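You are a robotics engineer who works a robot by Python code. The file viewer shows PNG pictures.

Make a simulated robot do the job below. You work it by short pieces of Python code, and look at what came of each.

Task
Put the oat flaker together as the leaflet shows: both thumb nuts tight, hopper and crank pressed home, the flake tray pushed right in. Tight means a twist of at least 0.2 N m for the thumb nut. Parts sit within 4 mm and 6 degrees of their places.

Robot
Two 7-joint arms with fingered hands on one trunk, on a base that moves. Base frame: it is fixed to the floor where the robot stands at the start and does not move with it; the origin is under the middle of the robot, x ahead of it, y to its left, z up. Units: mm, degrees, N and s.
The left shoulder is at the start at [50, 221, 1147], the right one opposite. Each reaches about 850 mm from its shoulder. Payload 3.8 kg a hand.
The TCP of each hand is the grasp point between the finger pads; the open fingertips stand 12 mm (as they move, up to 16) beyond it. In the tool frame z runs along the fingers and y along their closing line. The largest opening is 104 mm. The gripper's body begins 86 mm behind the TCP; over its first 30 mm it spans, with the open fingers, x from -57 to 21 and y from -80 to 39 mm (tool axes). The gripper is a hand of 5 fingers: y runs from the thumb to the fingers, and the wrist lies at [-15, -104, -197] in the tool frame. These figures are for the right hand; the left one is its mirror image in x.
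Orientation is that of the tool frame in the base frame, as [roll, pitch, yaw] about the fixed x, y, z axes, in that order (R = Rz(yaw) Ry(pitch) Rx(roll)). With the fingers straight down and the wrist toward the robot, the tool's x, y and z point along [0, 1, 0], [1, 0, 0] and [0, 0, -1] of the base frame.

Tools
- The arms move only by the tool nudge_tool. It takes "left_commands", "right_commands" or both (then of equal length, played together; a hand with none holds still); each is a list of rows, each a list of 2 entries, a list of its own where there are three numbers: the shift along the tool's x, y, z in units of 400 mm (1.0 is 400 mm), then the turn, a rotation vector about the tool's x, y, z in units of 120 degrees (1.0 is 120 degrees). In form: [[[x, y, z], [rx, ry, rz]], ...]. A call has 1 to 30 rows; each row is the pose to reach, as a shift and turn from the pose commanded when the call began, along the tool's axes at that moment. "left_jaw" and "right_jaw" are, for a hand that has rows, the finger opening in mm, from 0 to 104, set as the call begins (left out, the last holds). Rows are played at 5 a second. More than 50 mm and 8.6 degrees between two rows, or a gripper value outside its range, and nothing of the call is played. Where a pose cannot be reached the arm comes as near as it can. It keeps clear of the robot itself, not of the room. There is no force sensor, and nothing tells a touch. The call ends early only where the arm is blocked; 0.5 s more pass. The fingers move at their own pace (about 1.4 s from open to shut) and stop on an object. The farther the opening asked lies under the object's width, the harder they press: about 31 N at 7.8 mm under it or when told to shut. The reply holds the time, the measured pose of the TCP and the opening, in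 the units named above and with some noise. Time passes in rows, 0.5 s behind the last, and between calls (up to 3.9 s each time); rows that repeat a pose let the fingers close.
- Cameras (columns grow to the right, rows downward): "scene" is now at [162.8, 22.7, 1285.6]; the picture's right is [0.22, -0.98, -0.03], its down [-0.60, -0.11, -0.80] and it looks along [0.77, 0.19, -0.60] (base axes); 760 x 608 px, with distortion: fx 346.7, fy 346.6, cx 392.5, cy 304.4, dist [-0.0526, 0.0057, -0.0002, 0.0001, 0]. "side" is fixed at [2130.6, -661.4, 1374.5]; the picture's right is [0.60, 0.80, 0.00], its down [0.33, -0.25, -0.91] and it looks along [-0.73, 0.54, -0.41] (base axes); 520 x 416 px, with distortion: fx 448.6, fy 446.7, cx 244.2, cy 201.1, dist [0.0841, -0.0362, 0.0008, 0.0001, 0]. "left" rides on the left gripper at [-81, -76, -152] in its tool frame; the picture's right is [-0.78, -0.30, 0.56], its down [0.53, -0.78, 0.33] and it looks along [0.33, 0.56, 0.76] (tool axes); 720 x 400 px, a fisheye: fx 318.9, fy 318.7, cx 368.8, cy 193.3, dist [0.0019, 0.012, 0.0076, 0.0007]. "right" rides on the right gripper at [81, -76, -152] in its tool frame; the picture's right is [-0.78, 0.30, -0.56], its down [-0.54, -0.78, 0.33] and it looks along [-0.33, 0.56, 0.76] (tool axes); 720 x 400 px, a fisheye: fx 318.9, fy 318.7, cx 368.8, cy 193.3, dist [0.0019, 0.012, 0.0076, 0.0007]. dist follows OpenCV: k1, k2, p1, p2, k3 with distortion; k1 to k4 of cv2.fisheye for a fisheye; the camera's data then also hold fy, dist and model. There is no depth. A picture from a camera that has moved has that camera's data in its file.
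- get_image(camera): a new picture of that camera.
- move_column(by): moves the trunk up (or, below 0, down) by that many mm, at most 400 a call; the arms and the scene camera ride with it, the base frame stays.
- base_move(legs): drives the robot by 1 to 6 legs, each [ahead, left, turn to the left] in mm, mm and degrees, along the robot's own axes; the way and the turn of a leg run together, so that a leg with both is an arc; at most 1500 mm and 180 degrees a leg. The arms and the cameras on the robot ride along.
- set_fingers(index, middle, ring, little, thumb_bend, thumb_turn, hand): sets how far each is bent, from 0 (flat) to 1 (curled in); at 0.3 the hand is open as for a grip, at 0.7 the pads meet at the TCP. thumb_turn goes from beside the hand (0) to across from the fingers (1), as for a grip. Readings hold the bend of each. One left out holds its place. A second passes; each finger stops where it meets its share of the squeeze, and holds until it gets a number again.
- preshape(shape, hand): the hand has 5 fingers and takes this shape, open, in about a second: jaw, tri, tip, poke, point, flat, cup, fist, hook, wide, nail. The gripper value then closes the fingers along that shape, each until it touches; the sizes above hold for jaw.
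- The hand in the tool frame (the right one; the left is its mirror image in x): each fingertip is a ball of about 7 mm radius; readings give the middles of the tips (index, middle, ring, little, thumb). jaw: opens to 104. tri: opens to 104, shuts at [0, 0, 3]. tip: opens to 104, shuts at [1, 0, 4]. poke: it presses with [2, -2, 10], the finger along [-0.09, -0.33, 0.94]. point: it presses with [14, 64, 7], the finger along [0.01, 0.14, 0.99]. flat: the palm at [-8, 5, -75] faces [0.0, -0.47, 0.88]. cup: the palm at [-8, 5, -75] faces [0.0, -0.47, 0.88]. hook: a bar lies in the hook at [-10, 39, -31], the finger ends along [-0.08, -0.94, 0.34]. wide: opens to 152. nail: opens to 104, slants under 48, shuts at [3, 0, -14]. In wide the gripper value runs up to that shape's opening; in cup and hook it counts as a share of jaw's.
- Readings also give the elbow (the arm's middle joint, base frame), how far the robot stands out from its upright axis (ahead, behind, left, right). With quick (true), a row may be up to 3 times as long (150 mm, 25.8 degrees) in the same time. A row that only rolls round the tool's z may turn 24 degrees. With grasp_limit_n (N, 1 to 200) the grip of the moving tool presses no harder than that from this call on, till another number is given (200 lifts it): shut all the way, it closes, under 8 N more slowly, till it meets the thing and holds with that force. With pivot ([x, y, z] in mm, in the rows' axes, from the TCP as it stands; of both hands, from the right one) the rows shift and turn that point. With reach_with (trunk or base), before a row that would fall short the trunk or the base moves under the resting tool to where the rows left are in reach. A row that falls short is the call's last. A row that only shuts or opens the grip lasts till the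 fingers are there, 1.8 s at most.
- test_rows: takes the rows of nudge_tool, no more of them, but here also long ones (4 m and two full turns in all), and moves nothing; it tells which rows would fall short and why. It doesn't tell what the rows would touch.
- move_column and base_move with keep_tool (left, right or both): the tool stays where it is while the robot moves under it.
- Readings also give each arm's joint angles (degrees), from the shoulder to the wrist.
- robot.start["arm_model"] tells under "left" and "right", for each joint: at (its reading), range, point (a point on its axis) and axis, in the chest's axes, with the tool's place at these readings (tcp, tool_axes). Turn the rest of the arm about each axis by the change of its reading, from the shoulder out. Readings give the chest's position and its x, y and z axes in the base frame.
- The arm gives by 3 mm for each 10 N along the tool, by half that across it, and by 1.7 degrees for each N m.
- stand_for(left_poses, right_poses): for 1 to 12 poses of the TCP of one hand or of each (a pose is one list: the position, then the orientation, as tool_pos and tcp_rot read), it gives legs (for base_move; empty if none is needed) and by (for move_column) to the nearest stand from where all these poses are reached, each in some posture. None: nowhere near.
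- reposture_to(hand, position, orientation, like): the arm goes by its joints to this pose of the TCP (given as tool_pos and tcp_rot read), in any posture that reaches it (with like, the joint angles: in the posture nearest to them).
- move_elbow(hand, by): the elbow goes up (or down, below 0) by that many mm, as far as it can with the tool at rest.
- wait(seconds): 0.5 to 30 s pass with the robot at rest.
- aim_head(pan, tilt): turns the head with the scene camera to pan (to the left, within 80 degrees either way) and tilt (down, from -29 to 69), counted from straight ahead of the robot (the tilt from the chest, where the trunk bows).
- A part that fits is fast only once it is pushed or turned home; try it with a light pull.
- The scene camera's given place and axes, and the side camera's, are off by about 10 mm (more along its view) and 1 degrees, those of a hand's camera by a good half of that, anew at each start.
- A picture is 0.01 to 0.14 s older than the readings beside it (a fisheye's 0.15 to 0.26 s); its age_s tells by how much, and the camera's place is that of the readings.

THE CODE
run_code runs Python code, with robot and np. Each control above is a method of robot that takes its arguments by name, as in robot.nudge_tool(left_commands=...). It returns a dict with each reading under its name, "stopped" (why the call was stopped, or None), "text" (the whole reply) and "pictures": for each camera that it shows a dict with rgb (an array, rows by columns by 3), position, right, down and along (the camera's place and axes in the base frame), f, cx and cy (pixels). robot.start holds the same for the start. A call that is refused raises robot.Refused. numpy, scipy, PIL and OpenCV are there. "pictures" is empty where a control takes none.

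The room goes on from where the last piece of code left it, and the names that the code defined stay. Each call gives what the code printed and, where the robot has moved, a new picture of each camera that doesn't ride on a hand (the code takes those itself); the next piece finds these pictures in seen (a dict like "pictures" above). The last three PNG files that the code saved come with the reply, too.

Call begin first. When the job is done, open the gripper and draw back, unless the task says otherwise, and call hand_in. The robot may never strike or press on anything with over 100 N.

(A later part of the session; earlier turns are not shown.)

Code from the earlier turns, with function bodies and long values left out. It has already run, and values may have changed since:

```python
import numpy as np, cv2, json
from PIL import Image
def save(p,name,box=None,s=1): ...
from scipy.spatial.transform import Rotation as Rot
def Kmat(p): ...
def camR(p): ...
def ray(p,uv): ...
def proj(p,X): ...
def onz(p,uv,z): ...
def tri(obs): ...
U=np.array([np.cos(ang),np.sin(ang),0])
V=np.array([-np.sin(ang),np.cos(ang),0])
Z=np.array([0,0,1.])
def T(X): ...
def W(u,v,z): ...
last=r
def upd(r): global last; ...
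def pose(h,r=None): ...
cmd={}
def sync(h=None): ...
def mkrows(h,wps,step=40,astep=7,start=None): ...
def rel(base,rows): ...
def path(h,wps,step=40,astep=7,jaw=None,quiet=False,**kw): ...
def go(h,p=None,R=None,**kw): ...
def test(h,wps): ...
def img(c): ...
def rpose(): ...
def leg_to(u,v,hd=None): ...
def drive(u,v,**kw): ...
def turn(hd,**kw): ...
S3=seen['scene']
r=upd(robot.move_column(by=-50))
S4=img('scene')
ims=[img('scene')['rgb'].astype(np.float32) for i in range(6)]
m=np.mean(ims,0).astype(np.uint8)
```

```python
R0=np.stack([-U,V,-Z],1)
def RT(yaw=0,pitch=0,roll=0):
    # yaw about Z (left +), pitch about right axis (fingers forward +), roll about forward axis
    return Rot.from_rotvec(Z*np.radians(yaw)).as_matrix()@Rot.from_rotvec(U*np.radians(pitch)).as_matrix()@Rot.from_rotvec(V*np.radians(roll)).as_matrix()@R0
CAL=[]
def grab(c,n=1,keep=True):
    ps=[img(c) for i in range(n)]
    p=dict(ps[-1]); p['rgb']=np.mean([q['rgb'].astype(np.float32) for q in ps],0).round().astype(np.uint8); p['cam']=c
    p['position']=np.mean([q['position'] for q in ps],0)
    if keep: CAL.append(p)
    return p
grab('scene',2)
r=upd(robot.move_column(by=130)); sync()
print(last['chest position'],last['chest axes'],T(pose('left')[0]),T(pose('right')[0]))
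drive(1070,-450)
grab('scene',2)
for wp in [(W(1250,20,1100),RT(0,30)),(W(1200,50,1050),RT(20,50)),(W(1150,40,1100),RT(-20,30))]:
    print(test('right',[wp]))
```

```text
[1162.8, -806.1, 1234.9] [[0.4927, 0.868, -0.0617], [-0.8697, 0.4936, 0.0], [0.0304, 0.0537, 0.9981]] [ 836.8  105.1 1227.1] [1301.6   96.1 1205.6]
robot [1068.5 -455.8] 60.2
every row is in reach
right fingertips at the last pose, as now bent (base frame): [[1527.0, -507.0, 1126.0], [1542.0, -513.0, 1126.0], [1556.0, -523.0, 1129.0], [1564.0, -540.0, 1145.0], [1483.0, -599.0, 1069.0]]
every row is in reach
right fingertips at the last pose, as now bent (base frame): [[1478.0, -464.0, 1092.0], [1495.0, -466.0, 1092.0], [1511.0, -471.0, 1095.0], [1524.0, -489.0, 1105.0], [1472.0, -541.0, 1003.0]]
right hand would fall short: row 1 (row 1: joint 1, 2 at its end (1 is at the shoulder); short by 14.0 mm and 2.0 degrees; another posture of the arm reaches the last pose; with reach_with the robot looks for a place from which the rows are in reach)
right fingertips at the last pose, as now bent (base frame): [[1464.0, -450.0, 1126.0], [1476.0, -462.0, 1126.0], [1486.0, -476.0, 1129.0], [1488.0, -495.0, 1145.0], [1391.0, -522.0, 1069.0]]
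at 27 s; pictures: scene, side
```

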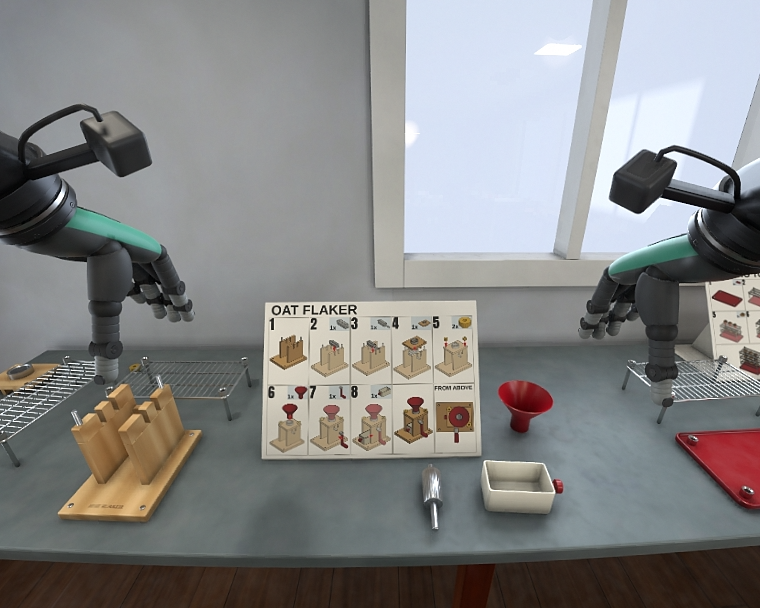

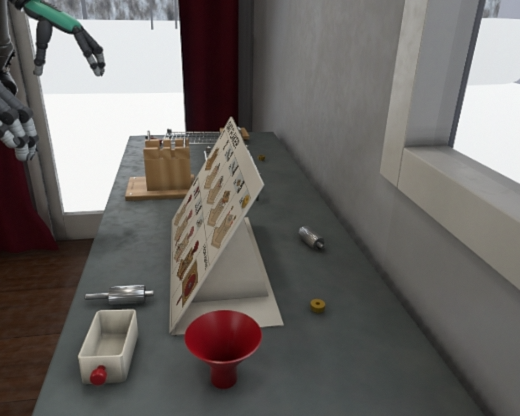

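```python
from scipy.optimize import least_squares
AM={h:{k:np.array(v,float) for k,v in robot.start['arm_model'][h].items()} for h in ['left','right']}
for h in AM: AM[h]['axis']/=np.linalg.norm(AM[h]['axis'],axis=1,keepdims=True)
def rodr(a,t):
    K=np.array([[0,-a[2],a[1]],[a[2],0,-a[0]],[-a[1],a[0],0]]); return np.eye(3)+np.sin(t)*K+(1-np.cos(t))*K@K
def orth(R):
    u,s,vt=np.linalg.svd(R); return u@vt
def chest(r=None):
    r=r or last
    return np.array(r['chest position'],float),orth(np.array(r['chest axes'],float).T)
def fk(h,q,ch=None):
    m=AM[h]; R=np.eye(3); t=np.zeros(3); pts=[];axs=[]
    for i in range(7):
        pts.append(R@m['point'][i]+t); axs.append(R@m['axis'][i])
        Ri=rodr(m['axis'][i],np.radians(q[i]-m['at'][i])); ti=m['point'][i]-Ri@m['point'][i]
        t=R@ti+t; R=R@Ri
    p=R@m['tcp']+t; Rt=R@m['tool_axes'].T
    c,Rc=ch or chest()
    return Rc@p+c,Rc@Rt,np.array(pts)@Rc.T+c,np.array(axs)@Rc.T
def ik(h,p,R,q0,ch=None,w=0.02,margin=3,it=60):
    m=AM[h]; lo=m['range'][:,0]+margin; hi=m['range'][:,1]-margin
    q=np.clip(np.array(q0,float),lo+1e-3,hi-1e-3); qr=q.copy()
    def f(q):
        a,b,_,_=fk(h,q,ch); return np.r_[a-p,200*Rot.from_matrix(b@R.T).as_rotvec(),w*(q-qr)]
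    def J(q):
        a,b,pts,axs=fk(h,q,ch); return np.vstack([np.cross(axs,a-pts).T*np.pi/180,200*axs.T*np.pi/180,w*np.eye(7)])
    s=least_squares(f,q,jac=J,bounds=(lo,hi),max_nfev=it)
    return s.x,np.linalg.norm(s.fun[:6])
def qmargin(h,q):
    m=AM[h]; return np.min(np.minimum(q-m['range'][:,0],m['range'][:,1]-q))
for h in AM:
    p,R,pts,_=fk(h,last[h+'_joint angles']); print(p,pose(h)[0],np.degrees(Rot.from_matrix(orth(R).T@pose(h)[1]).magnitude()),pts[3],last[h+'_elbow'])
    m=AM[h]; print(np.linalg.norm(m['point'][3]-m['point'][1]),np.linalg.norm(m['point'][5]-m['point'][3]),(m['point'][5]-m['tcp'])@m['tool_axes'].T,(m['point'][6]-m['tcp'])@m['tool_axes'].T,m['axis'][6]@m['tool_axes'].T)
rng=np.random.default_rng(0)
def iks(h,p,R,ch=None,n=12):
    out=[]
    for i in range(n):
        m=AM[h]; q0=rng.uniform(m['range'][:,0],m['range'][:,1])*0.6+0.4*np.array([40,30,0,90,0,-40,0])
        q,e=ik(h,p,R,q0,ch,w=0.005)
        if e<1: out.append(q)
    return out
for q in iks('right',W(1250,20,1100),RT(0,30)): print(q,T(fk('right',q)[2][3]))
```

```text
[1135.1 -375.2 1230.9] [1135.  -375.7 1230.7] 0.27277200323837614 [ 852.7 -479.1 1181.1] [851.3, -475.8, 1179.8]
293.51916462132414 329.37143166947556 [  15.  -104.4 -197.3] [  15.   -71.3 -153.4] [ 0.  -0.6 -0.8]
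[1538.1 -609.1 1209.8] [1536.5 -610.1 1207.2] 0.1259557171234588 [ 1545.1 -1033.2  1418.4] [1546.6, -1029.2, 1416.4]
293.51775074090494 329.32801277753464 [ -15.  -104.4 -197.2] [ -15.   -71.4 -153.3] [-0.   0.6  0.8]
[ 66.5  69.2 -65.9 141.   19.7 -73.2  75.2] [1558.1 -314.3 1185.9]
[  58.5   67.6  -57.8  141.  -161.    74.2 -107.8] [1555.2 -315.6 1169.6]
[ 10.6 -20.   -3.  141.  -12.1 -80.6 -14.2] [1192.6 -365.6  965.5]
[-25.8 133.3  24.1 141.   23.  -57.  118.5] [1499.1 -308.5 1402.8]
[ 23.7  42.6 -21.4 141.   10.3 -81.5  44.1] [1484.1 -330.6 1034.6]
[ 12.4  -0.2  -7.  141.   -5.4 -83.3   3.9] [1289.4 -356.1  949.7]
[  58.6   67.6  -57.8  141.  -161.    74.2 -107.8] [1555.2 -315.6 1169.8]
[  75.    70.3  -74.6  141.  -159.7   72.2 -102. ] [1560.  -313.3 1201.4]
[  63.5   68.7  -62.9  141.  -160.5   73.5 -105.9] [1557.2 -314.8 1180.1]
[ 14.4  13.4 -10.2 141.   -0.4 -84.   16.4] [1356.6 -348.4  959.1]
[ 41.3  61.1 -40.1 141.   16.6 -77.   63.4] [1541.  -319.6 1122.8]
[ 62.5  68.5 -61.9 141.   19.4 -73.7  73.8] [1556.8 -314.8 1178.1]
at 27 s; pictures: none, as the robot has not moved
```

```python
def eul(R): return Rot.from_matrix(R).as_euler('xyz',degrees=True).tolist()
def repost(h,p,R,like=None):
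    a=dict(hand=h,position=np.array(p,float).tolist(),orientation=eul(R))
    if like is not None: a['like']=[float(x) for x in like]
    r=upd(robot.reposture_to(**a)); sync(); cmd[h]=(np.array(p,float),R) if np.linalg.norm(pose(h)[0]-p)<5 else pose(h)
    print(h,'T',T(pose(h)[0]),'q',last[h+'_joint angles'],'elbow',T(last[h+'_elbow'])); return r
drive(1070,-520)
repost('right',W(1300,30,1150),RT(0,30),[30,45,-25,125,10,-70,45])
grab('right',2)
go('right',W(1230,60,1080),RT(0,45)); p1=grab('right',2)
go('right',W(1130,70,1060),RT(-15,50,20)); p2=grab('right',2)
go('right',W(1200,90,1100),RT(20,30,-20)); p3=grab('right',2)
save(p1,'a.png',None,1.5);save(p2,'b.png',None,1.5);save(p3,'c.png',None,1.5)
```

```text
robot [1074.6 -516.8] 60.4
right T [1300.2   30.3 1150.1] q [66.4, 67.2, -53.7, 126.0, 32.5, -65.3, 60.0] elbow [1554.7 -366.5 1186.5]
right T [1229.9   62.9 1080.3] err [1.3 2.6 0.3] aerr 0.3 open 103.8 q [54.6, 53.8, -63.1, 121.8, -9.1, -62.3, 78.2]
right T [1132.1   71.4 1057.9] err [ 2.5  0.2 -2.1] aerr 0.4 open 103.8 q [48.9, 35.6, -65.7, 112.5, -29.0, -65.4, 92.6]
right T [1200.2   90.1 1098.7] err [ 0.2 -0.1 -1.3] aerr 0.1 open 103.8 q [69.6, 44.8, -66.4, 111.8, 15.6, -65.6, 47.5]
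at 35 s; pictures: scene, side, a.png, b.png, c.png
```

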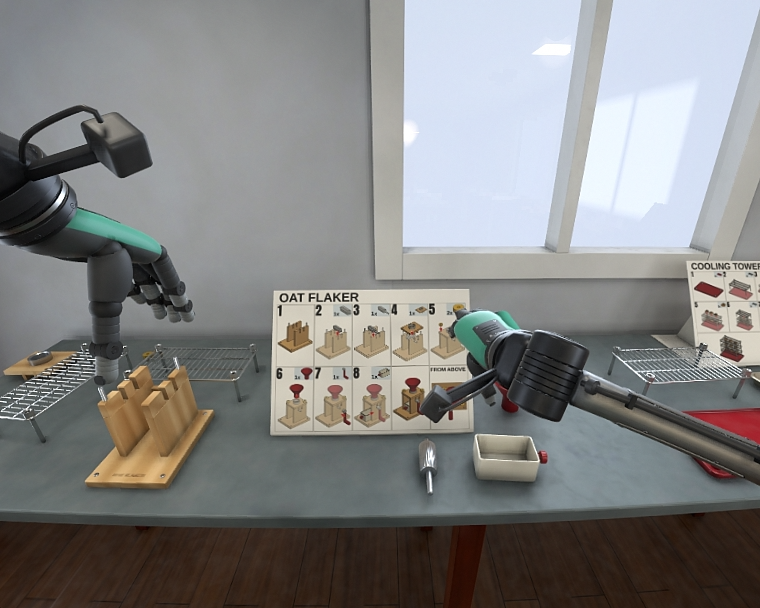

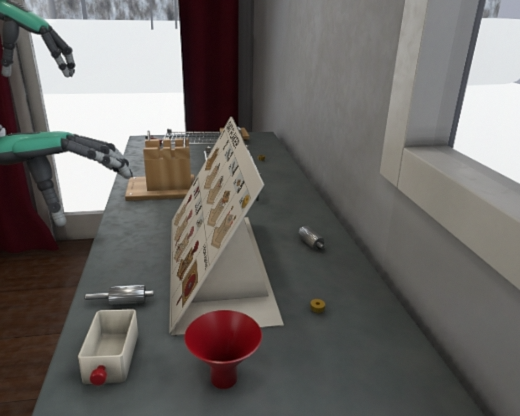

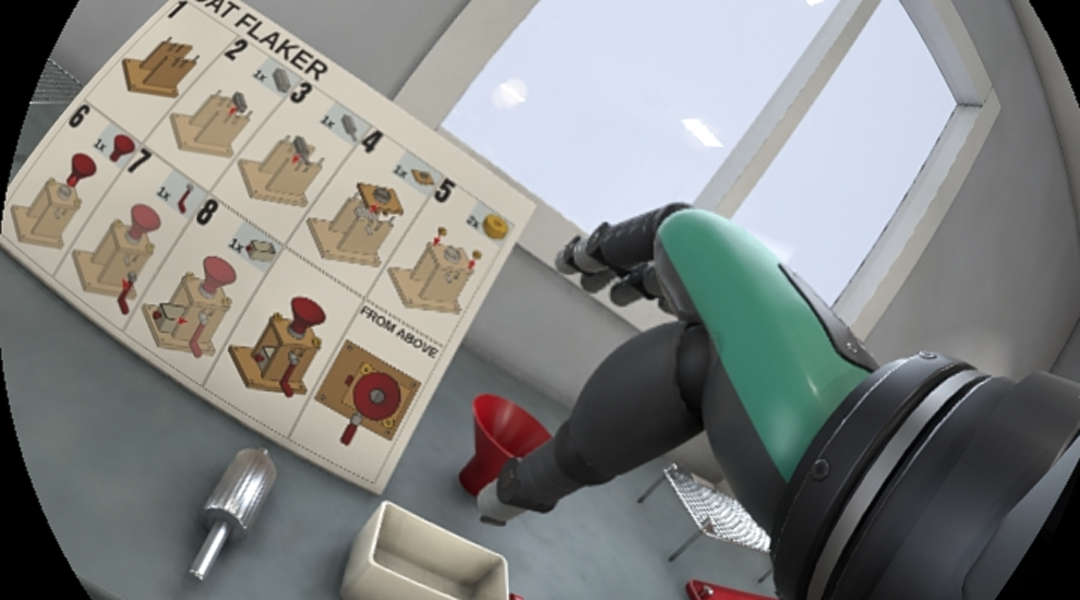

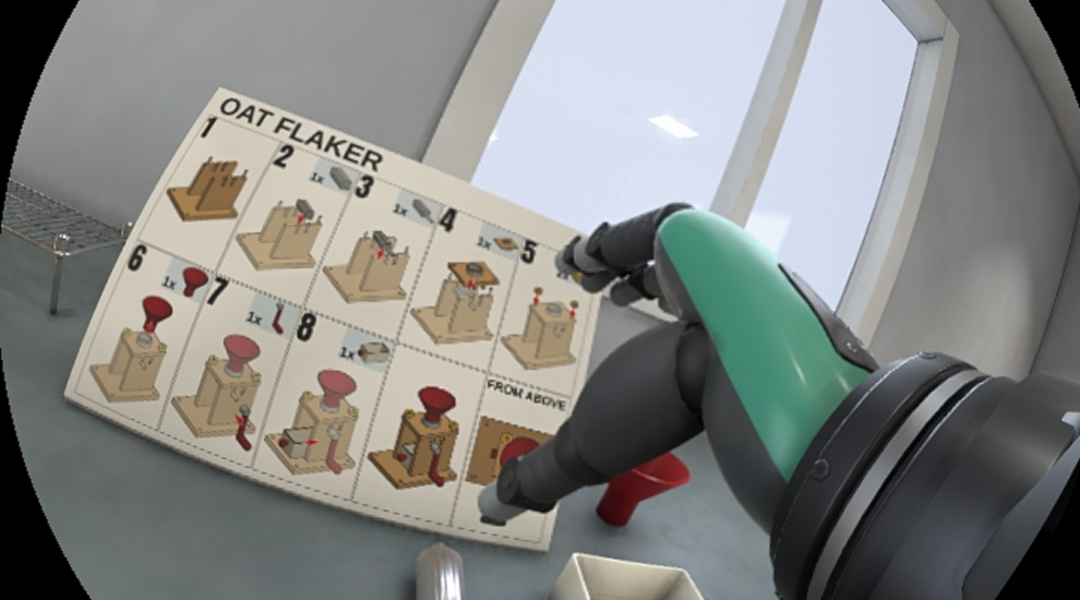

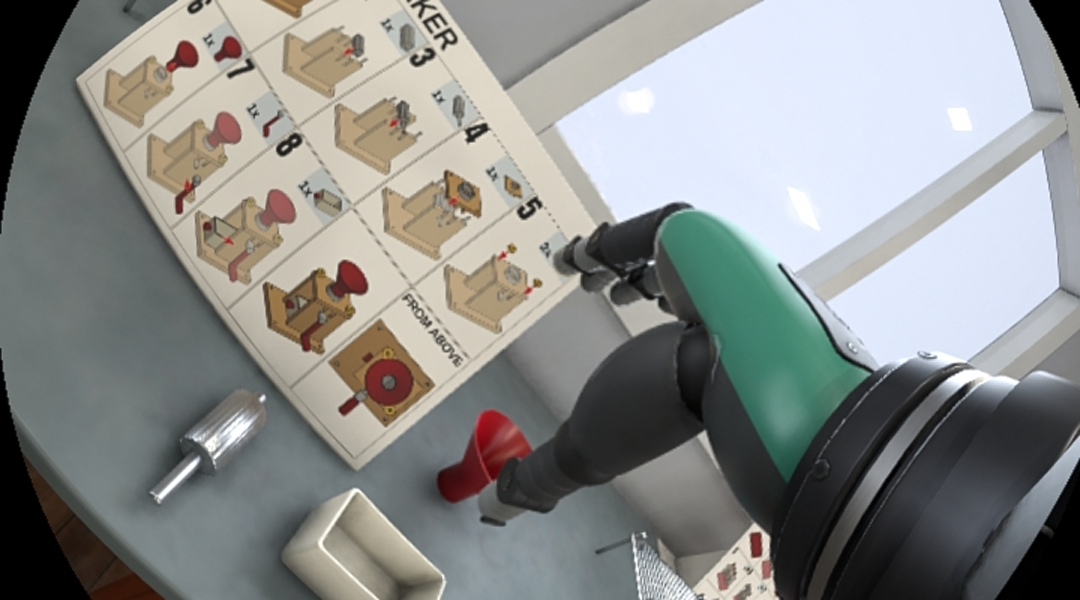

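```python
for wp in [(W(1100,130,1130),RT(-20,15,0)),(W(1080,60,1020),RT(-35,40,30)),(W(1200,130,1150),RT(0,20,35)),(W(1330,120,1080),RT(35,40,20)),(W(1300,40,1150),RT(0,30))]:
    t=test('right',[wp]); 
    if 'every row' in t:
        go('right',*wp); grab('right',2)
    else: print(t)
repost('left',W(840,30,1150),RT(0,30),[50,50,-45,125,20,-70,55])
grab('left',2)
for wp in [(W(900,60,1080),RT(0,45)),(W(990,70,1060),RT(15,50,-20)),(W(930,90,1100),RT(-20,30,20)),(W(1020,130,1130),RT(20,15,0)),(W(1050,60,1020),RT(35,40,-30)),(W(940,130,1150),RT(0,20,-35)),(W(830,100,1110),RT(-35,40,-20)),(W(840,30,1150),RT(0,30))]:
    t=test('left',[wp]); 
    if 'every row' in t:
        go('left',*wp); pl=grab('left',2)
    else: print(t)
for pan,tilt in [(0,35),(25,25),(-25,25),(20,50),(-20,45),(0,5)]:
    upd(robot.aim_head(pan=pan,tilt=tilt)); grab('scene',2)
upd(robot.aim_head(pan=0,tilt=35))
save(pl,'a.png',None,1.5)
print(len(CAL))
```

```text
right T [1100.4  130.7 1130.4] err [0.7 0.4 0.4] aerr 0.3 open 103.8 q [80.7, 7.6, -60.8, 74.2, 18.4, -94.5, 65.8]
right T [1079.2   60.  1018.5] err [-0.7  0.4 -1.5] aerr 0.3 open 103.8 q [58.1, 21.5, -79.3, 102.5, -24.5, -87.5, 109.0]
right T [1200.5  129.3 1148.2] err [ 0.1 -0.9 -1.8] aerr 0.1 open 103.8 q [81.4, 51.1, -70.3, 92.6, 69.2, -35.4, 50.8]
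right T [1327.   119.5 1078.7] err [-2.9  1.  -1.3] aerr 0.1 open 103.8 q [56.8, 50.9, -43.1, 67.8, 132.8, -48.7, -56.4]
right T [1299.5   41.9 1148.4] err [ 0.5  1.9 -1.6] aerr 0.3 open 103.8 q [74.7, 67.7, -62.8, 123.5, 33.2, -62.5, 62.0]
left T [ 840.9   30.  1149.1] q [64.4, 70.9, -52.4, 127.3, 32.6, -64.2, 60.8] elbow [ 586.1 -373.2 1196.4]
left T [ 899.9   61.7 1079.8] err [ 0.8  1.5 -0.2] aerr 0.2 open 103.8 q [50.7, 58.2, -59.5, 123.3, -9.5, -60.5, 79.3]
left T [ 991.9   70.9 1059.5] err [ 2.1 -0.1 -0.5] aerr 0.3 open 103.8 q [47.2, 41.5, -63.5, 115.7, -28.2, -64.5, 94.3]
left T [ 931.1   91.9 1099.5] err [ 1.9  1.2 -0.5] aerr 0.2 open 103.8 q [68.8, 49.3, -65.5, 113.6, 16.3, -64.3, 47.9]
left T [1020.6  131.6 1132.6] err [1.3 1.1 2.6] aerr 0.2 open 103.8 q [79.4, 13.5, -59.6, 79.1, 19.2, -95.5, 64.9]
left T [1049.7   60.  1021.7] err [-0.2  0.1  1.7] aerr 0.3 open 103.8 q [56.3, 26.0, -77.1, 106.0, -24.8, -87.5, 108.5]
left T [ 939.4  127.9 1148.4] err [-1.6 -1.5 -1.6] aerr 0.4 open 103.8 q [79.2, 53.7, -67.4, 94.3, 68.4, -36.8, 51.3]
left T [ 831.5  100.5 1108.8] err [ 1.5 -0.2 -1.2] aerr 0.1 open 103.8 q [54.7, 59.4, -43.0, 79.5, 134.3, -43.5, -50.7]
left T [ 839.7   28.5 1151.7] err [-1.  -1.2  1.7] aerr 0.4 open 103.8 q [70.3, 72.5, -57.9, 127.7, 33.8, -63.5, 62.7]
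26
at 71 s; pictures: scene, side, a.png
```

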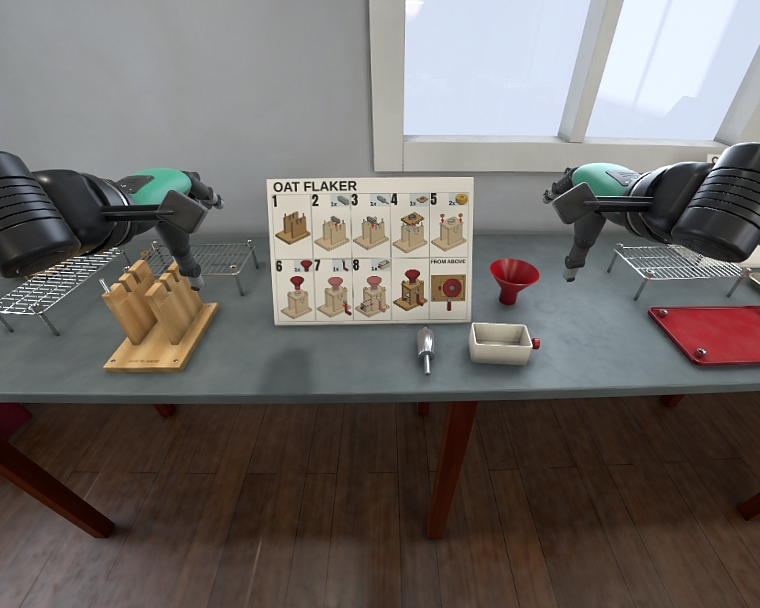

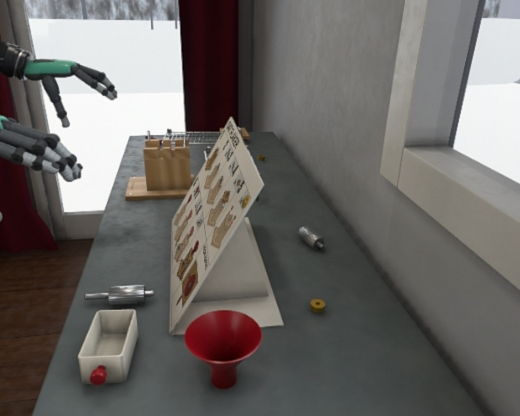

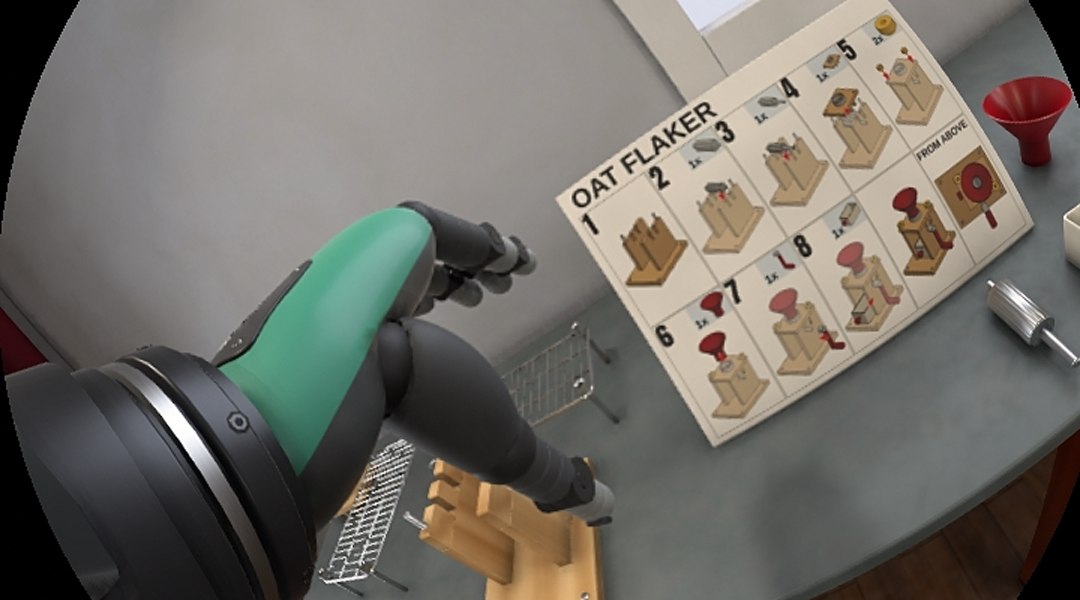

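```python
c0=CAL[0]
TL,_=tri([(c0,(204,187)),(pl,(556/1.5,198/1.5))]); BL,_=tri([(c0,(209,412)),(pl,(716/1.5,446/1.5))]); BR,_=tri([(c0,(521,409)),(pl,(1033/1.5,224/1.5))])
print(T(TL),T(BL),T(BR))
ex=(BR-BL)/np.linalg.norm(BR-BL); ey=BL-TL; ey-=ex*(ey@ex); Hh=np.linalg.norm(ey); ey/=Hh; Wd=np.linalg.norm(BR-BL); print(Wd,Hh)
PL=(TL.copy(),ex.copy(),ey.copy())
def warp(p,o,ex,ey,w,h,s=1.0,x0=0,y0=0,interp=cv2.INTER_CUBIC):
    xs,ys=np.meshgrid(x0+np.arange(int(w*s))/s,y0+np.arange(int(h*s))/s)
    X=o+xs[...,None]*ex+ys[...,None]*ey
    uv=projf(p,X.reshape(-1,3)).reshape(*xs.shape,2).astype(np.float32)
    return cv2.remap(p['rgb'],uv[...,0],uv[...,1],interp)
def projf(p,X):
    X=np.array(X,float).reshape(-1,3)
    c=(X-p['position'])@camR(p); k=p['dist']
    if p['model']=='fisheye':
        r=np.hypot(c[:,0],c[:,1]); th=np.arctan2(r,c[:,2])
        td=th*(1+k[0]*th**2+k[1]*th**4+k[2]*th**6+k[3]*th**8); s=td/np.maximum(r,1e-9)
        return np.c_[p['f']*c[:,0]*s+p['cx'],p['fy']*c[:,1]*s+p['cy']]
    x=c[:,0]/c[:,2];y=c[:,1]/c[:,2];r2=x*x+y*y; d=1+k[0]*r2+k[1]*r2**2+k[4]*r2**3
    return np.c_[p['f']*(x*d+2*k[2]*x*y+k[3]*(r2+2*x*x))+p['cx'],p['fy']*(y*d+k[2]*(r2+2*y*y)+2*k[3]*x*y)+p['cy']]
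Ws=[warp(p,*PL,460,350,1.5,-20,-20) for p in CAL]
th=[cv2.resize(w,None,fx=.33,fy=.33,interpolation=cv2.INTER_AREA) for w in Ws]
th+= [th[0]*0]*(30-len(th))
Image.fromarray(np.vstack([np.hstack(th[i*6:i*6+6]) for i in range(5)])).save('a.png')
```

```text
[ 812.9  343.1 1125.6] [812.7 192.9 853.7] [1329.5  313.6  721.7]
546.908539027378 308.9998074527458
at 71 s; pictures: a.png
```

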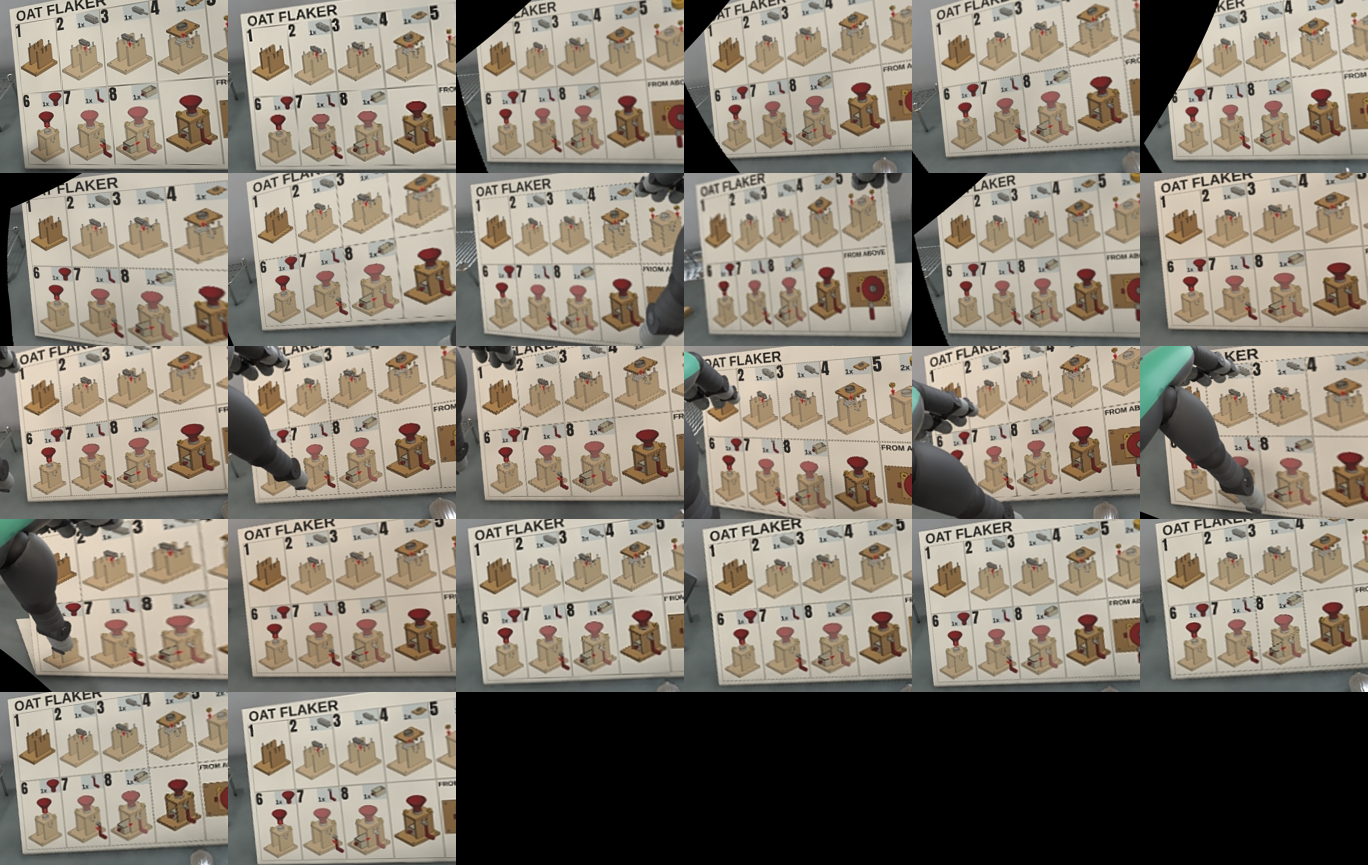

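```python
ex=U.copy(); ey=BL-TL; ey-=ex*(ey@ex); ey/=np.linalg.norm(ey); PL=(TL.copy(),ex,ey)
DEL={c:np.zeros(6) for c in ['scene','left','right','side']}
def cor(p,d=None):
    d=DEL[p['cam']] if d is None else d
    R=orth(camR(p)); q=dict(p); q['position']=p['position']+R@d[:3]; R2=R@Rot.from_rotvec(np.radians(d[3:])).as_matrix()
    q['right'],q['down'],q['along']=R2[:,0],R2[:,1],R2[:,2]; return q
def gray(a): return cv2.cvtColor(a,cv2.COLOR_RGB2GRAY).astype(np.float32)
def subpix(res):
    _,mx,_,(x,y)=cv2.minMaxLoc(res)
    if x==0 or y==0 or x==res.shape[1]-1 or y==res.shape[0]-1: return None
    dx=(res[y,x-1]-res[y,x+1])/(2*(res[y,x-1]-2*res[y,x]+res[y,x+1])); dy=(res[y-1,x]-res[y+1,x])/(2*(res[y-1,x]-2*res[y,x]+res[y+1,x]))
    return x+dx,y+dy,mx
def match(PL,pics,sr,thr=0.85):
    s=1.5;x0=-30
    Ws=[gray(warp(p,*PL,490,370,s,x0,x0)) for p in pics]
    ref=Ws[0]; m=np.zeros(ref.shape,np.uint8); m[70:480,70:655]=1
    if 'FP' not in globals(): globals()['FP']=cv2.goodFeaturesToTrack(ref,130,0.03,26,mask=m).reshape(-1,2).astype(int)
    obs=[]; hw=22
    for i,w in enumerate(Ws):
        for j,(x,y) in enumerate(FP):
            a,b,c,d=max(0,y-hw-sr),y+hw+sr+1,max(0,x-hw-sr),x+hw+sr+1
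            r=subpix(cv2.matchTemplate(w[a:b,c:d],ref[y-hw:y+hw+1,x-hw:x+hw+1],cv2.TM_CCOEFF_NORMED))
            if r and r[2]>thr:
                X=PL[0]+(x0+(c+r[0]+hw)/s)*PL[1]+(x0+(a+r[1]+hw)/s)*PL[2]
                obs.append((i,j,*projf(pics[i],X)[0]))
    return np.array(obs),x0+FP/s
obs,P2=match(PL,[cor(p) for p in CAL],32)
print(np.bincount(obs[:,0].astype(int)))
from scipy.sparse import lil_matrix
def BA(obs,P2,PL,sp=0.5,sa=0.08,sps=1.5):
    n=len(CAL); I=obs[:,0].astype(int);Jx=obs[:,1].astype(int); m=len(P2)
    cams=['scene','left','right']; ci=np.array([cams.index(p['cam']) for p in CAL])
    Rp=np.stack([PL[1],PL[2],np.cross(PL[1],PL[2])],1)
    def unpack(x): return x[:18].reshape(3,6),x[18:24],x[24:24+6*n].reshape(n,6),x[24+6*n:].reshape(m,2)
    idx=[np.where(I==i)[0] for i in range(n)]
    def f(x):
        d,pl,e,dp=unpack(x); R=Rp@Rot.from_rotvec(np.radians(pl[3:])).as_matrix()
        X=PL[0]+pl[:3]+(P2+dp)@R[:,:2].T; out=np.zeros((len(obs),2))
        for i in range(n): out[idx[i]]=projf(cor(CAL[i],d[ci[i]]+e[i]),X[Jx[idx[i]]])-obs[idx[i],2:]
        pe=e/np.array([sp]*3+[sa]*3); pe[ci==0,:3]*=sp/sps
        return np.r_[out.ravel()/0.4,pe.ravel(),(d/np.array([8,8,8,1,1,1])).ravel(),dp.ravel()/20]
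    x0=np.r_[np.concatenate([DEL[c] for c in cams]),np.zeros(6+6*n+2*m)]
    Sp=lil_matrix((2*len(obs)+6*n+18+2*m,len(x0)),dtype=int)
    for k in range(len(obs)):
        cols=np.r_[6*ci[I[k]]+np.arange(6),18+np.arange(6),24+6*I[k]+np.arange(6),24+6*n+2*Jx[k]+np.arange(2)]
        Sp[2*k,cols]=1;Sp[2*k+1,cols]=1
    o=2*len(obs)
    for k in range(6*n): Sp[o+k,24+k]=1
    for k in range(18): Sp[o+6*n+k,k]=1
    for k in range(2*m): Sp[o+6*n+18+k,24+6*n+k]=1
    from scipy.optimize._numdiff import approx_derivative,group_columns
    g=group_columns(Sp); x=x0
    for it in range(10):
        r=f(x); J=approx_derivative(f,x,method='2-point',abs_step=1e-4,sparsity=(Sp,g)).tocsr()
        w=np.ones(len(r)); w[:o]=1/(1+(r[:o]/(20 if it<2 else 2.5))**2)
        Jw=J.multiply(w[:,None]).tocsr(); H=(J.T@Jw).toarray(); x=x-np.linalg.solve(H+1e-6*np.eye(len(x)),Jw.T@r)
    d,pl,e,dp=unpack(x); r=f(x)[:o]*0.4
    print('median px',np.median(np.abs(r)),'frac>1',np.mean(np.abs(r)>1))
    R=Rp@Rot.from_rotvec(np.radians(pl[3:])).as_matrix()
    return d,(PL[0]+pl[:3],R[:,0],R[:,1]),e,np.sqrt(np.diag(np.linalg.inv(H)))[:18].reshape(3,6)
import time; t=time.time()
d,PL2,e,sd=BA(obs,P2,PL)
np.set_printoptions(precision=2)
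print(d,sd,e,T(PL2[0]),np.degrees(np.arctan2(PL2[1][1],PL2[1][0])),PL2[1],time.time()-t,sep='\n')
```

```text
[121 120 104 109 107  94 102 109 103  96  86  89  85  78  78  94  85  62  70  69 118 121 120 121 120 121]
median px 0.07044141741857857 frac>1 0.0003872966692486445
[[ -1.47  -2.46  24.96   0.33   0.12   0.23]
 [  0.13   2.66 -16.08   0.39   0.8   -0.17]
 [  1.8    1.44 -16.27  -0.15   0.65   0.38]]
[[0.97 1.04 1.04 0.07 0.07 0.07]
 [0.59 0.64 0.61 0.07 0.07 0.06]
 [0.57 0.6  0.61 0.06 0.07 0.06]]
[[-0.27 -0.22  1.05  0.01  0.01 -0.  ]
 [ 0.12 -0.08 -0.17  0.    0.01 -0.  ]
 [ 0.14 -0.26  1.06  0.02  0.16  0.01]
 [ 0.89  0.26 -0.33 -0.13  0.03  0.07]
 [-0.64 -0.2  -0.26 -0.03 -0.09  0.08]
 [ 0.67  0.2  -0.76  0.04  0.08 -0.01]
 [-1.38 -0.1   1.2  -0.05 -0.01  0.04]
 [-0.37 -0.1   0.53 -0.09  0.03 -0.14]
 [ 0.16  0.2   0.56  0.03  0.09 -0.07]
 [-0.15  0.24 -0.12 -0.05  0.02 -0.08]
 [ 0.69 -0.23 -1.93  0.26 -0.3   0.12]
 [-0.45  0.66  0.29 -0.18 -0.13 -0.11]
 [ 0.02 -0.02  0.07  0.02 -0.02 -0.08]
 [ 0.25 -0.29  0.22  0.16  0.06  0.12]
 [-0.31  0.29 -0.62 -0.14 -0.04 -0.38]
 [-0.29  0.39  0.18 -0.08 -0.09 -0.  ]
 [-0.32 -0.12  0.85 -0.07  0.03  0.32]
 [ 0.19 -0.23 -0.09  0.03  0.02 -0.06]
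 [-0.42  0.53  0.24 -0.13 -0.18  0.04]
 [ 1.33 -1.21 -1.2   0.4   0.36  0.16]
 [-0.14  0.08  0.07 -0.   -0.   -0.  ]
 [-0.08 -0.2   0.26  0.   -0.   -0.02]
 [ 0.31  0.29 -0.39 -0.01  0.    0.03]
 [-0.34 -0.16  0.49  0.   -0.01 -0.02]
 [ 0.11  0.34 -0.13 -0.01 -0.01  0.03]
 [ 0.23 -0.13 -0.31 -0.    0.01  0.  ]]
[ 816.66  342.75 1132.73]
-28.891964179481366
[ 0.88 -0.48 -0.  ]
3.495739698410034
at 71 s; pictures: none, as the robot has not moved
```

```python
for i,c in enumerate(['scene','left','right']): DEL[c]=d[i].copy()
def tips(h,r=None):
    r=r or last; p,R=pose(h,r); return p+np.array(r[h+'_fingertips'])@R.T
def show(p,name,box=None,s=2,pts=(),lines=(),circ=(),grid=0,gam=1.0):
    im=p['rgb']
    if box is None: box=(0,0,im.shape[1],im.shape[0])
    box=[int(b) for b in box]; box=[max(0,box[0]),max(0,box[1]),min(im.shape[1],box[2]),min(im.shape[0],box[3])]
    im=cv2.resize(im[box[1]:box[3],box[0]:box[2]],None,fx=s,fy=s,interpolation=cv2.INTER_CUBIC).copy()
    if gam!=1: im=(255*(im/255.)**gam).astype(np.uint8)
    f=lambda uv:((uv-np.array(box[:2])+0.5)*s-0.5)
    for X in pts:
        u=f(projf(p,X)[0]); cv2.drawMarker(im,tuple(int(round(a)) for a in u),(0,255,0),cv2.MARKER_CROSS,9,1)
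    for L in lines:
        L=np.array(L); Q=np.vstack([np.linspace(L[i],L[i+1],6) for i in range(len(L)-1)])
        cv2.polylines(im,[(f(projf(p,Q))*16).round().astype(np.int32)],False,(0,255,255),1,cv2.LINE_AA,4)
    for X,r in circ:
        dd=np.array(X)-p['position']; dd/=np.linalg.norm(dd); a=np.cross(dd,p['down']);a/=np.linalg.norm(a);b=np.cross(dd,a)
        t=np.linspace(0,2*np.pi,30); Q=X+r*(np.cos(t)[:,None]*a+np.sin(t)[:,None]*b)
        cv2.polylines(im,[(f(projf(p,Q))*16).round().astype(np.int32)],False,(255,0,255),1,cv2.LINE_AA,4)
    if grid:
        for x in range(-(-box[0]//grid)*grid,box[2],grid):
            X=int((x-box[0]+.5)*s); cv2.line(im,(X,0),(X,8),(255,255,0),1); cv2.putText(im,str(x),(X+2,18),0,.4,(255,255,0),1)
        for y in range(-(-box[1]//grid)*grid,box[3],grid):
            Y=int((y-box[1]+.5)*s); cv2.line(im,(0,Y),(8,Y),(255,255,0),1); cv2.putText(im,str(y),(10,Y+4),0,.4,(255,255,0),1)
    if name: Image.fromarray(im).save(name)
    return im
upd(robot.wait(seconds=0.5))
pr=grab('right',2,False); pl=grab('left',2,False); ps=grab('scene',2,False)
a=show(pr,None,(280,120,480,380),3,circ=[(x,7) for x in tips('right')]); b=show(cor(pr),None,(280,120,480,380),3,circ=[(x,7) for x in tips('right')])
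Image.fromarray(np.hstack([a,b])).save('a.png')
a=show(pl,None,(250,120,450,380),3,circ=[(x,7) for x in tips('left')]); b=show(cor(pl),None,(250,120,450,380),3,circ=[(x,7) for x in tips('left')])
Image.fromarray(np.hstack([a,b])).save('b.png')
cc=[(x,7) for x in np.r_[tips('left'),tips('right')]]
Image.fromarray(np.vstack([show(ps,None,(150,150,620,300),3,circ=cc),show(cor(ps),None,(150,150,620,300),3,circ=cc)])).save('c.png')
```

```text
at 71 s; pictures: scene, side, a.png, b.png, c.png
```

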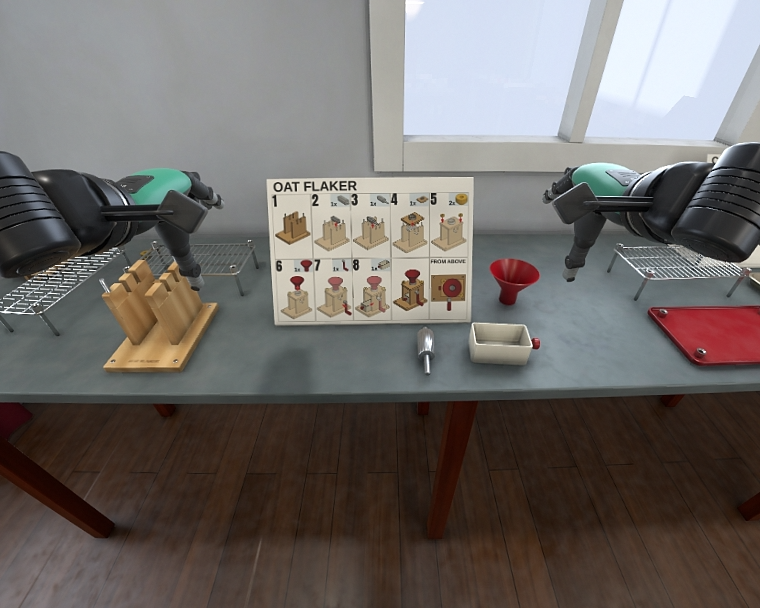

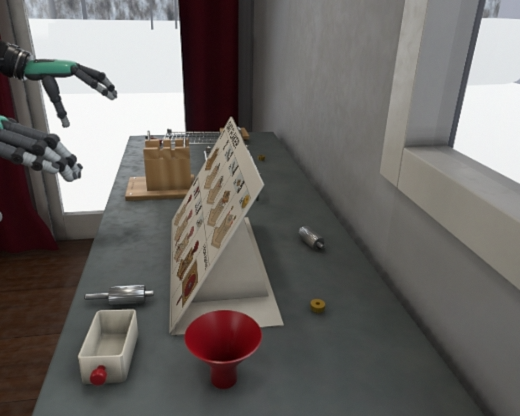

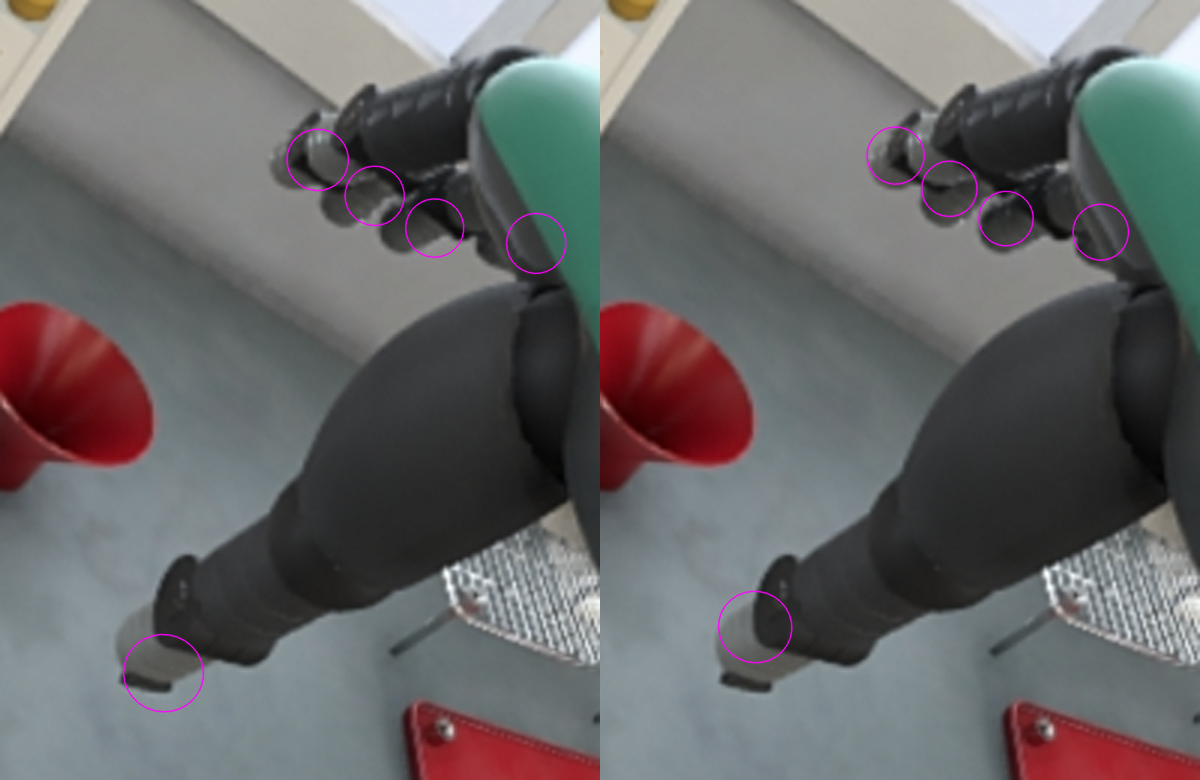

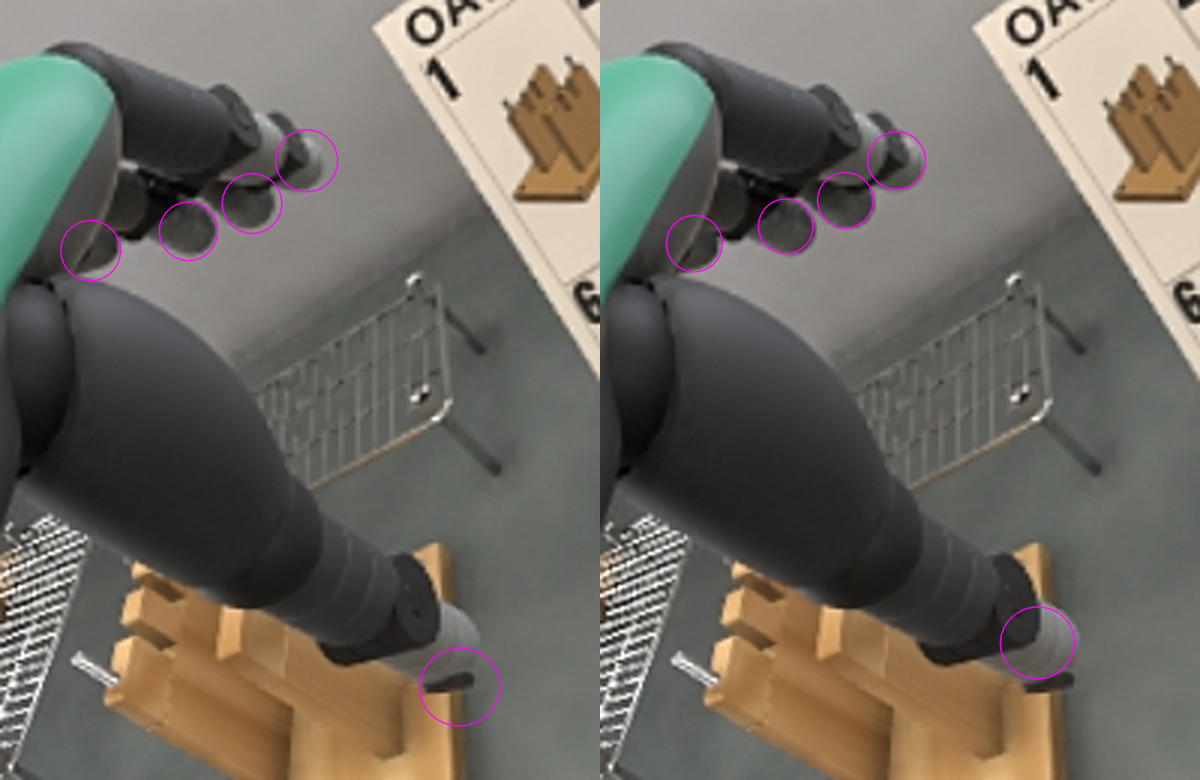

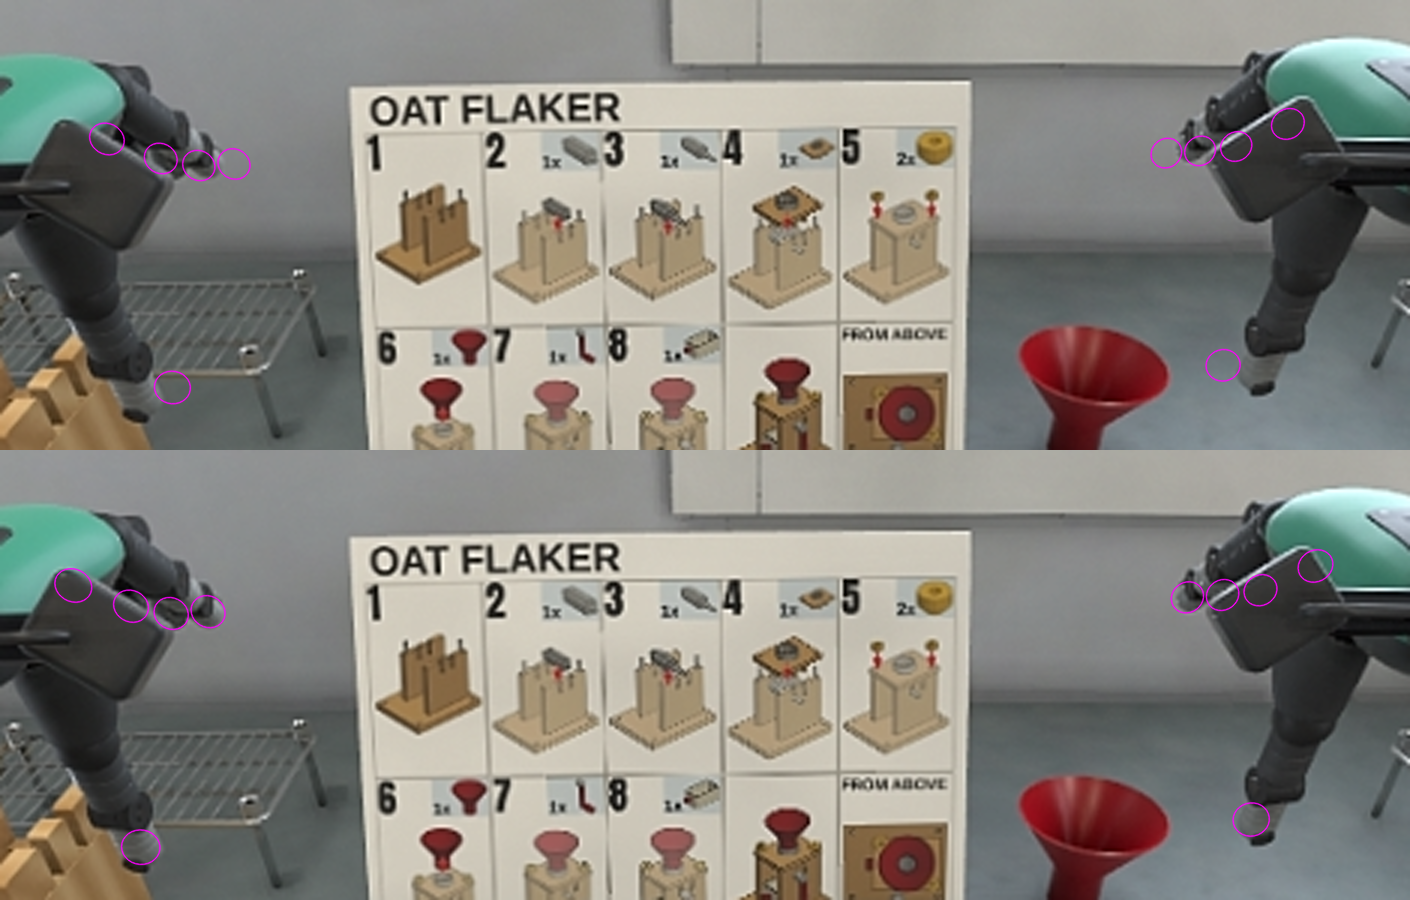

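```python
for p in (pr,pl,ps): CAL.append(p)
del FP
obs,P2=match(PL2,[cor(p) for p in CAL],8,0.9)
d,PL3,e,sd=BA(obs,P2,PL2,sp=0.7,sa=0.12)
print(d,e[-3:],T(PL3[0]),PL3[1],PL3[2])
for i,c in enumerate(['scene','left','right']): DEL[c]=d[i].copy()
np.set_printoptions(precision=1)
def look(c,n=2,wait=True):
    if wait: upd(robot.wait(seconds=0.5))
    return cor(grab(c,n,False))
upd(robot.move_column(by=60)); sync()
drive(640,-430)
upd(robot.aim_head(pan=0,tilt=42))
F0=look('scene'); show(F0,'a.png',(280,200,480,420),5,grid=20)
Fr0=look('right'); show(Fr0,'b.png',None,1.5); Fl0=look('left'); show(Fl0,'c.png',None,1.5)
print(last['text'])
```

```text
median px 0.04114079100760648 frac>1 0.00016452780519907864
[[ -0.89  -2.34  25.86   0.35   0.08   0.25]
 [  1.     2.18 -15.57   0.3    0.69  -0.17]
 [  2.14   0.86 -15.44  -0.2    0.6    0.39]] [[ 0.87 -0.04  0.11  0.12  0.07  0.09]
 [-0.1  -0.05 -0.15  0.09 -0.07 -0.07]
 [-0.09  0.    0.12  0.   -0.   -0.01]] [ 816.92  342.97 1133.27] [ 0.88 -0.48 -0.  ] [-0.24 -0.43 -0.87]
robot [ 634.9 -428.3] 60.8
time_s: 78.6
left_tool_pos: [805.3, -62.3, 1208.2]
left_tcp_rot: [149.9, 0.1, 151.5]
left_opening: 103.8
left_shape: jaw
left_bend: [0.3, 0.3, 0.3, 0.3, 0.3, 0.97]
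left_fingertips: [[-6.8, 58.2, 2.6], [11.0, 58.9, 4.1], [27.6, 60.1, -0.2], [43.2, 57.4, -18.4], [0.2, -58.8, 2.4]]
left_joint angles: [45.3, 61.4, -32.5, 125.1, 29.9, -68.8, 51.0]
left_elbow: [408.5, -298.3, 1198.5]
right_tool_pos: [1214.3, -273.3, 1208.6]
right_tcp_rot: [149.8, -0.1, 151.2]
right_opening: 103.8
right_shape: jaw
right_bend: [0.3, 0.3, 0.3, 0.3, 0.3, 0.97]
right_fingertips: [[6.0, 57.0, 3.1], [-11.4, 58.9, 3.5], [-27.9, 58.9, -0.2], [-43.9, 57.3, -19.2], [0.3, -59.0, 2.4]]
right_joint angles: [47.7, 55.6, -34.4, 121.6, 28.2, -69.5, 48.2]
right_elbow: [1220.9, -731.9, 1189.7]
trunk travel left (down, up): [-366.0, 91.0]
robot x, y, heading: [750.4, -652.9, 60.8]
stands out: [621.0, 381.0, 549.0, 532.0]
chest position: [735.8, -674.6, 1294.7]
chest axes: [[0.49, 0.8714, -0.0233], [-0.8717, 0.4901, 0.0], [0.0114, 0.0203, 0.9997]]
head pan, tilt: [0.1, 41.9]
at 79 s; pictures: scene, side, a.png, b.png, c.png
```

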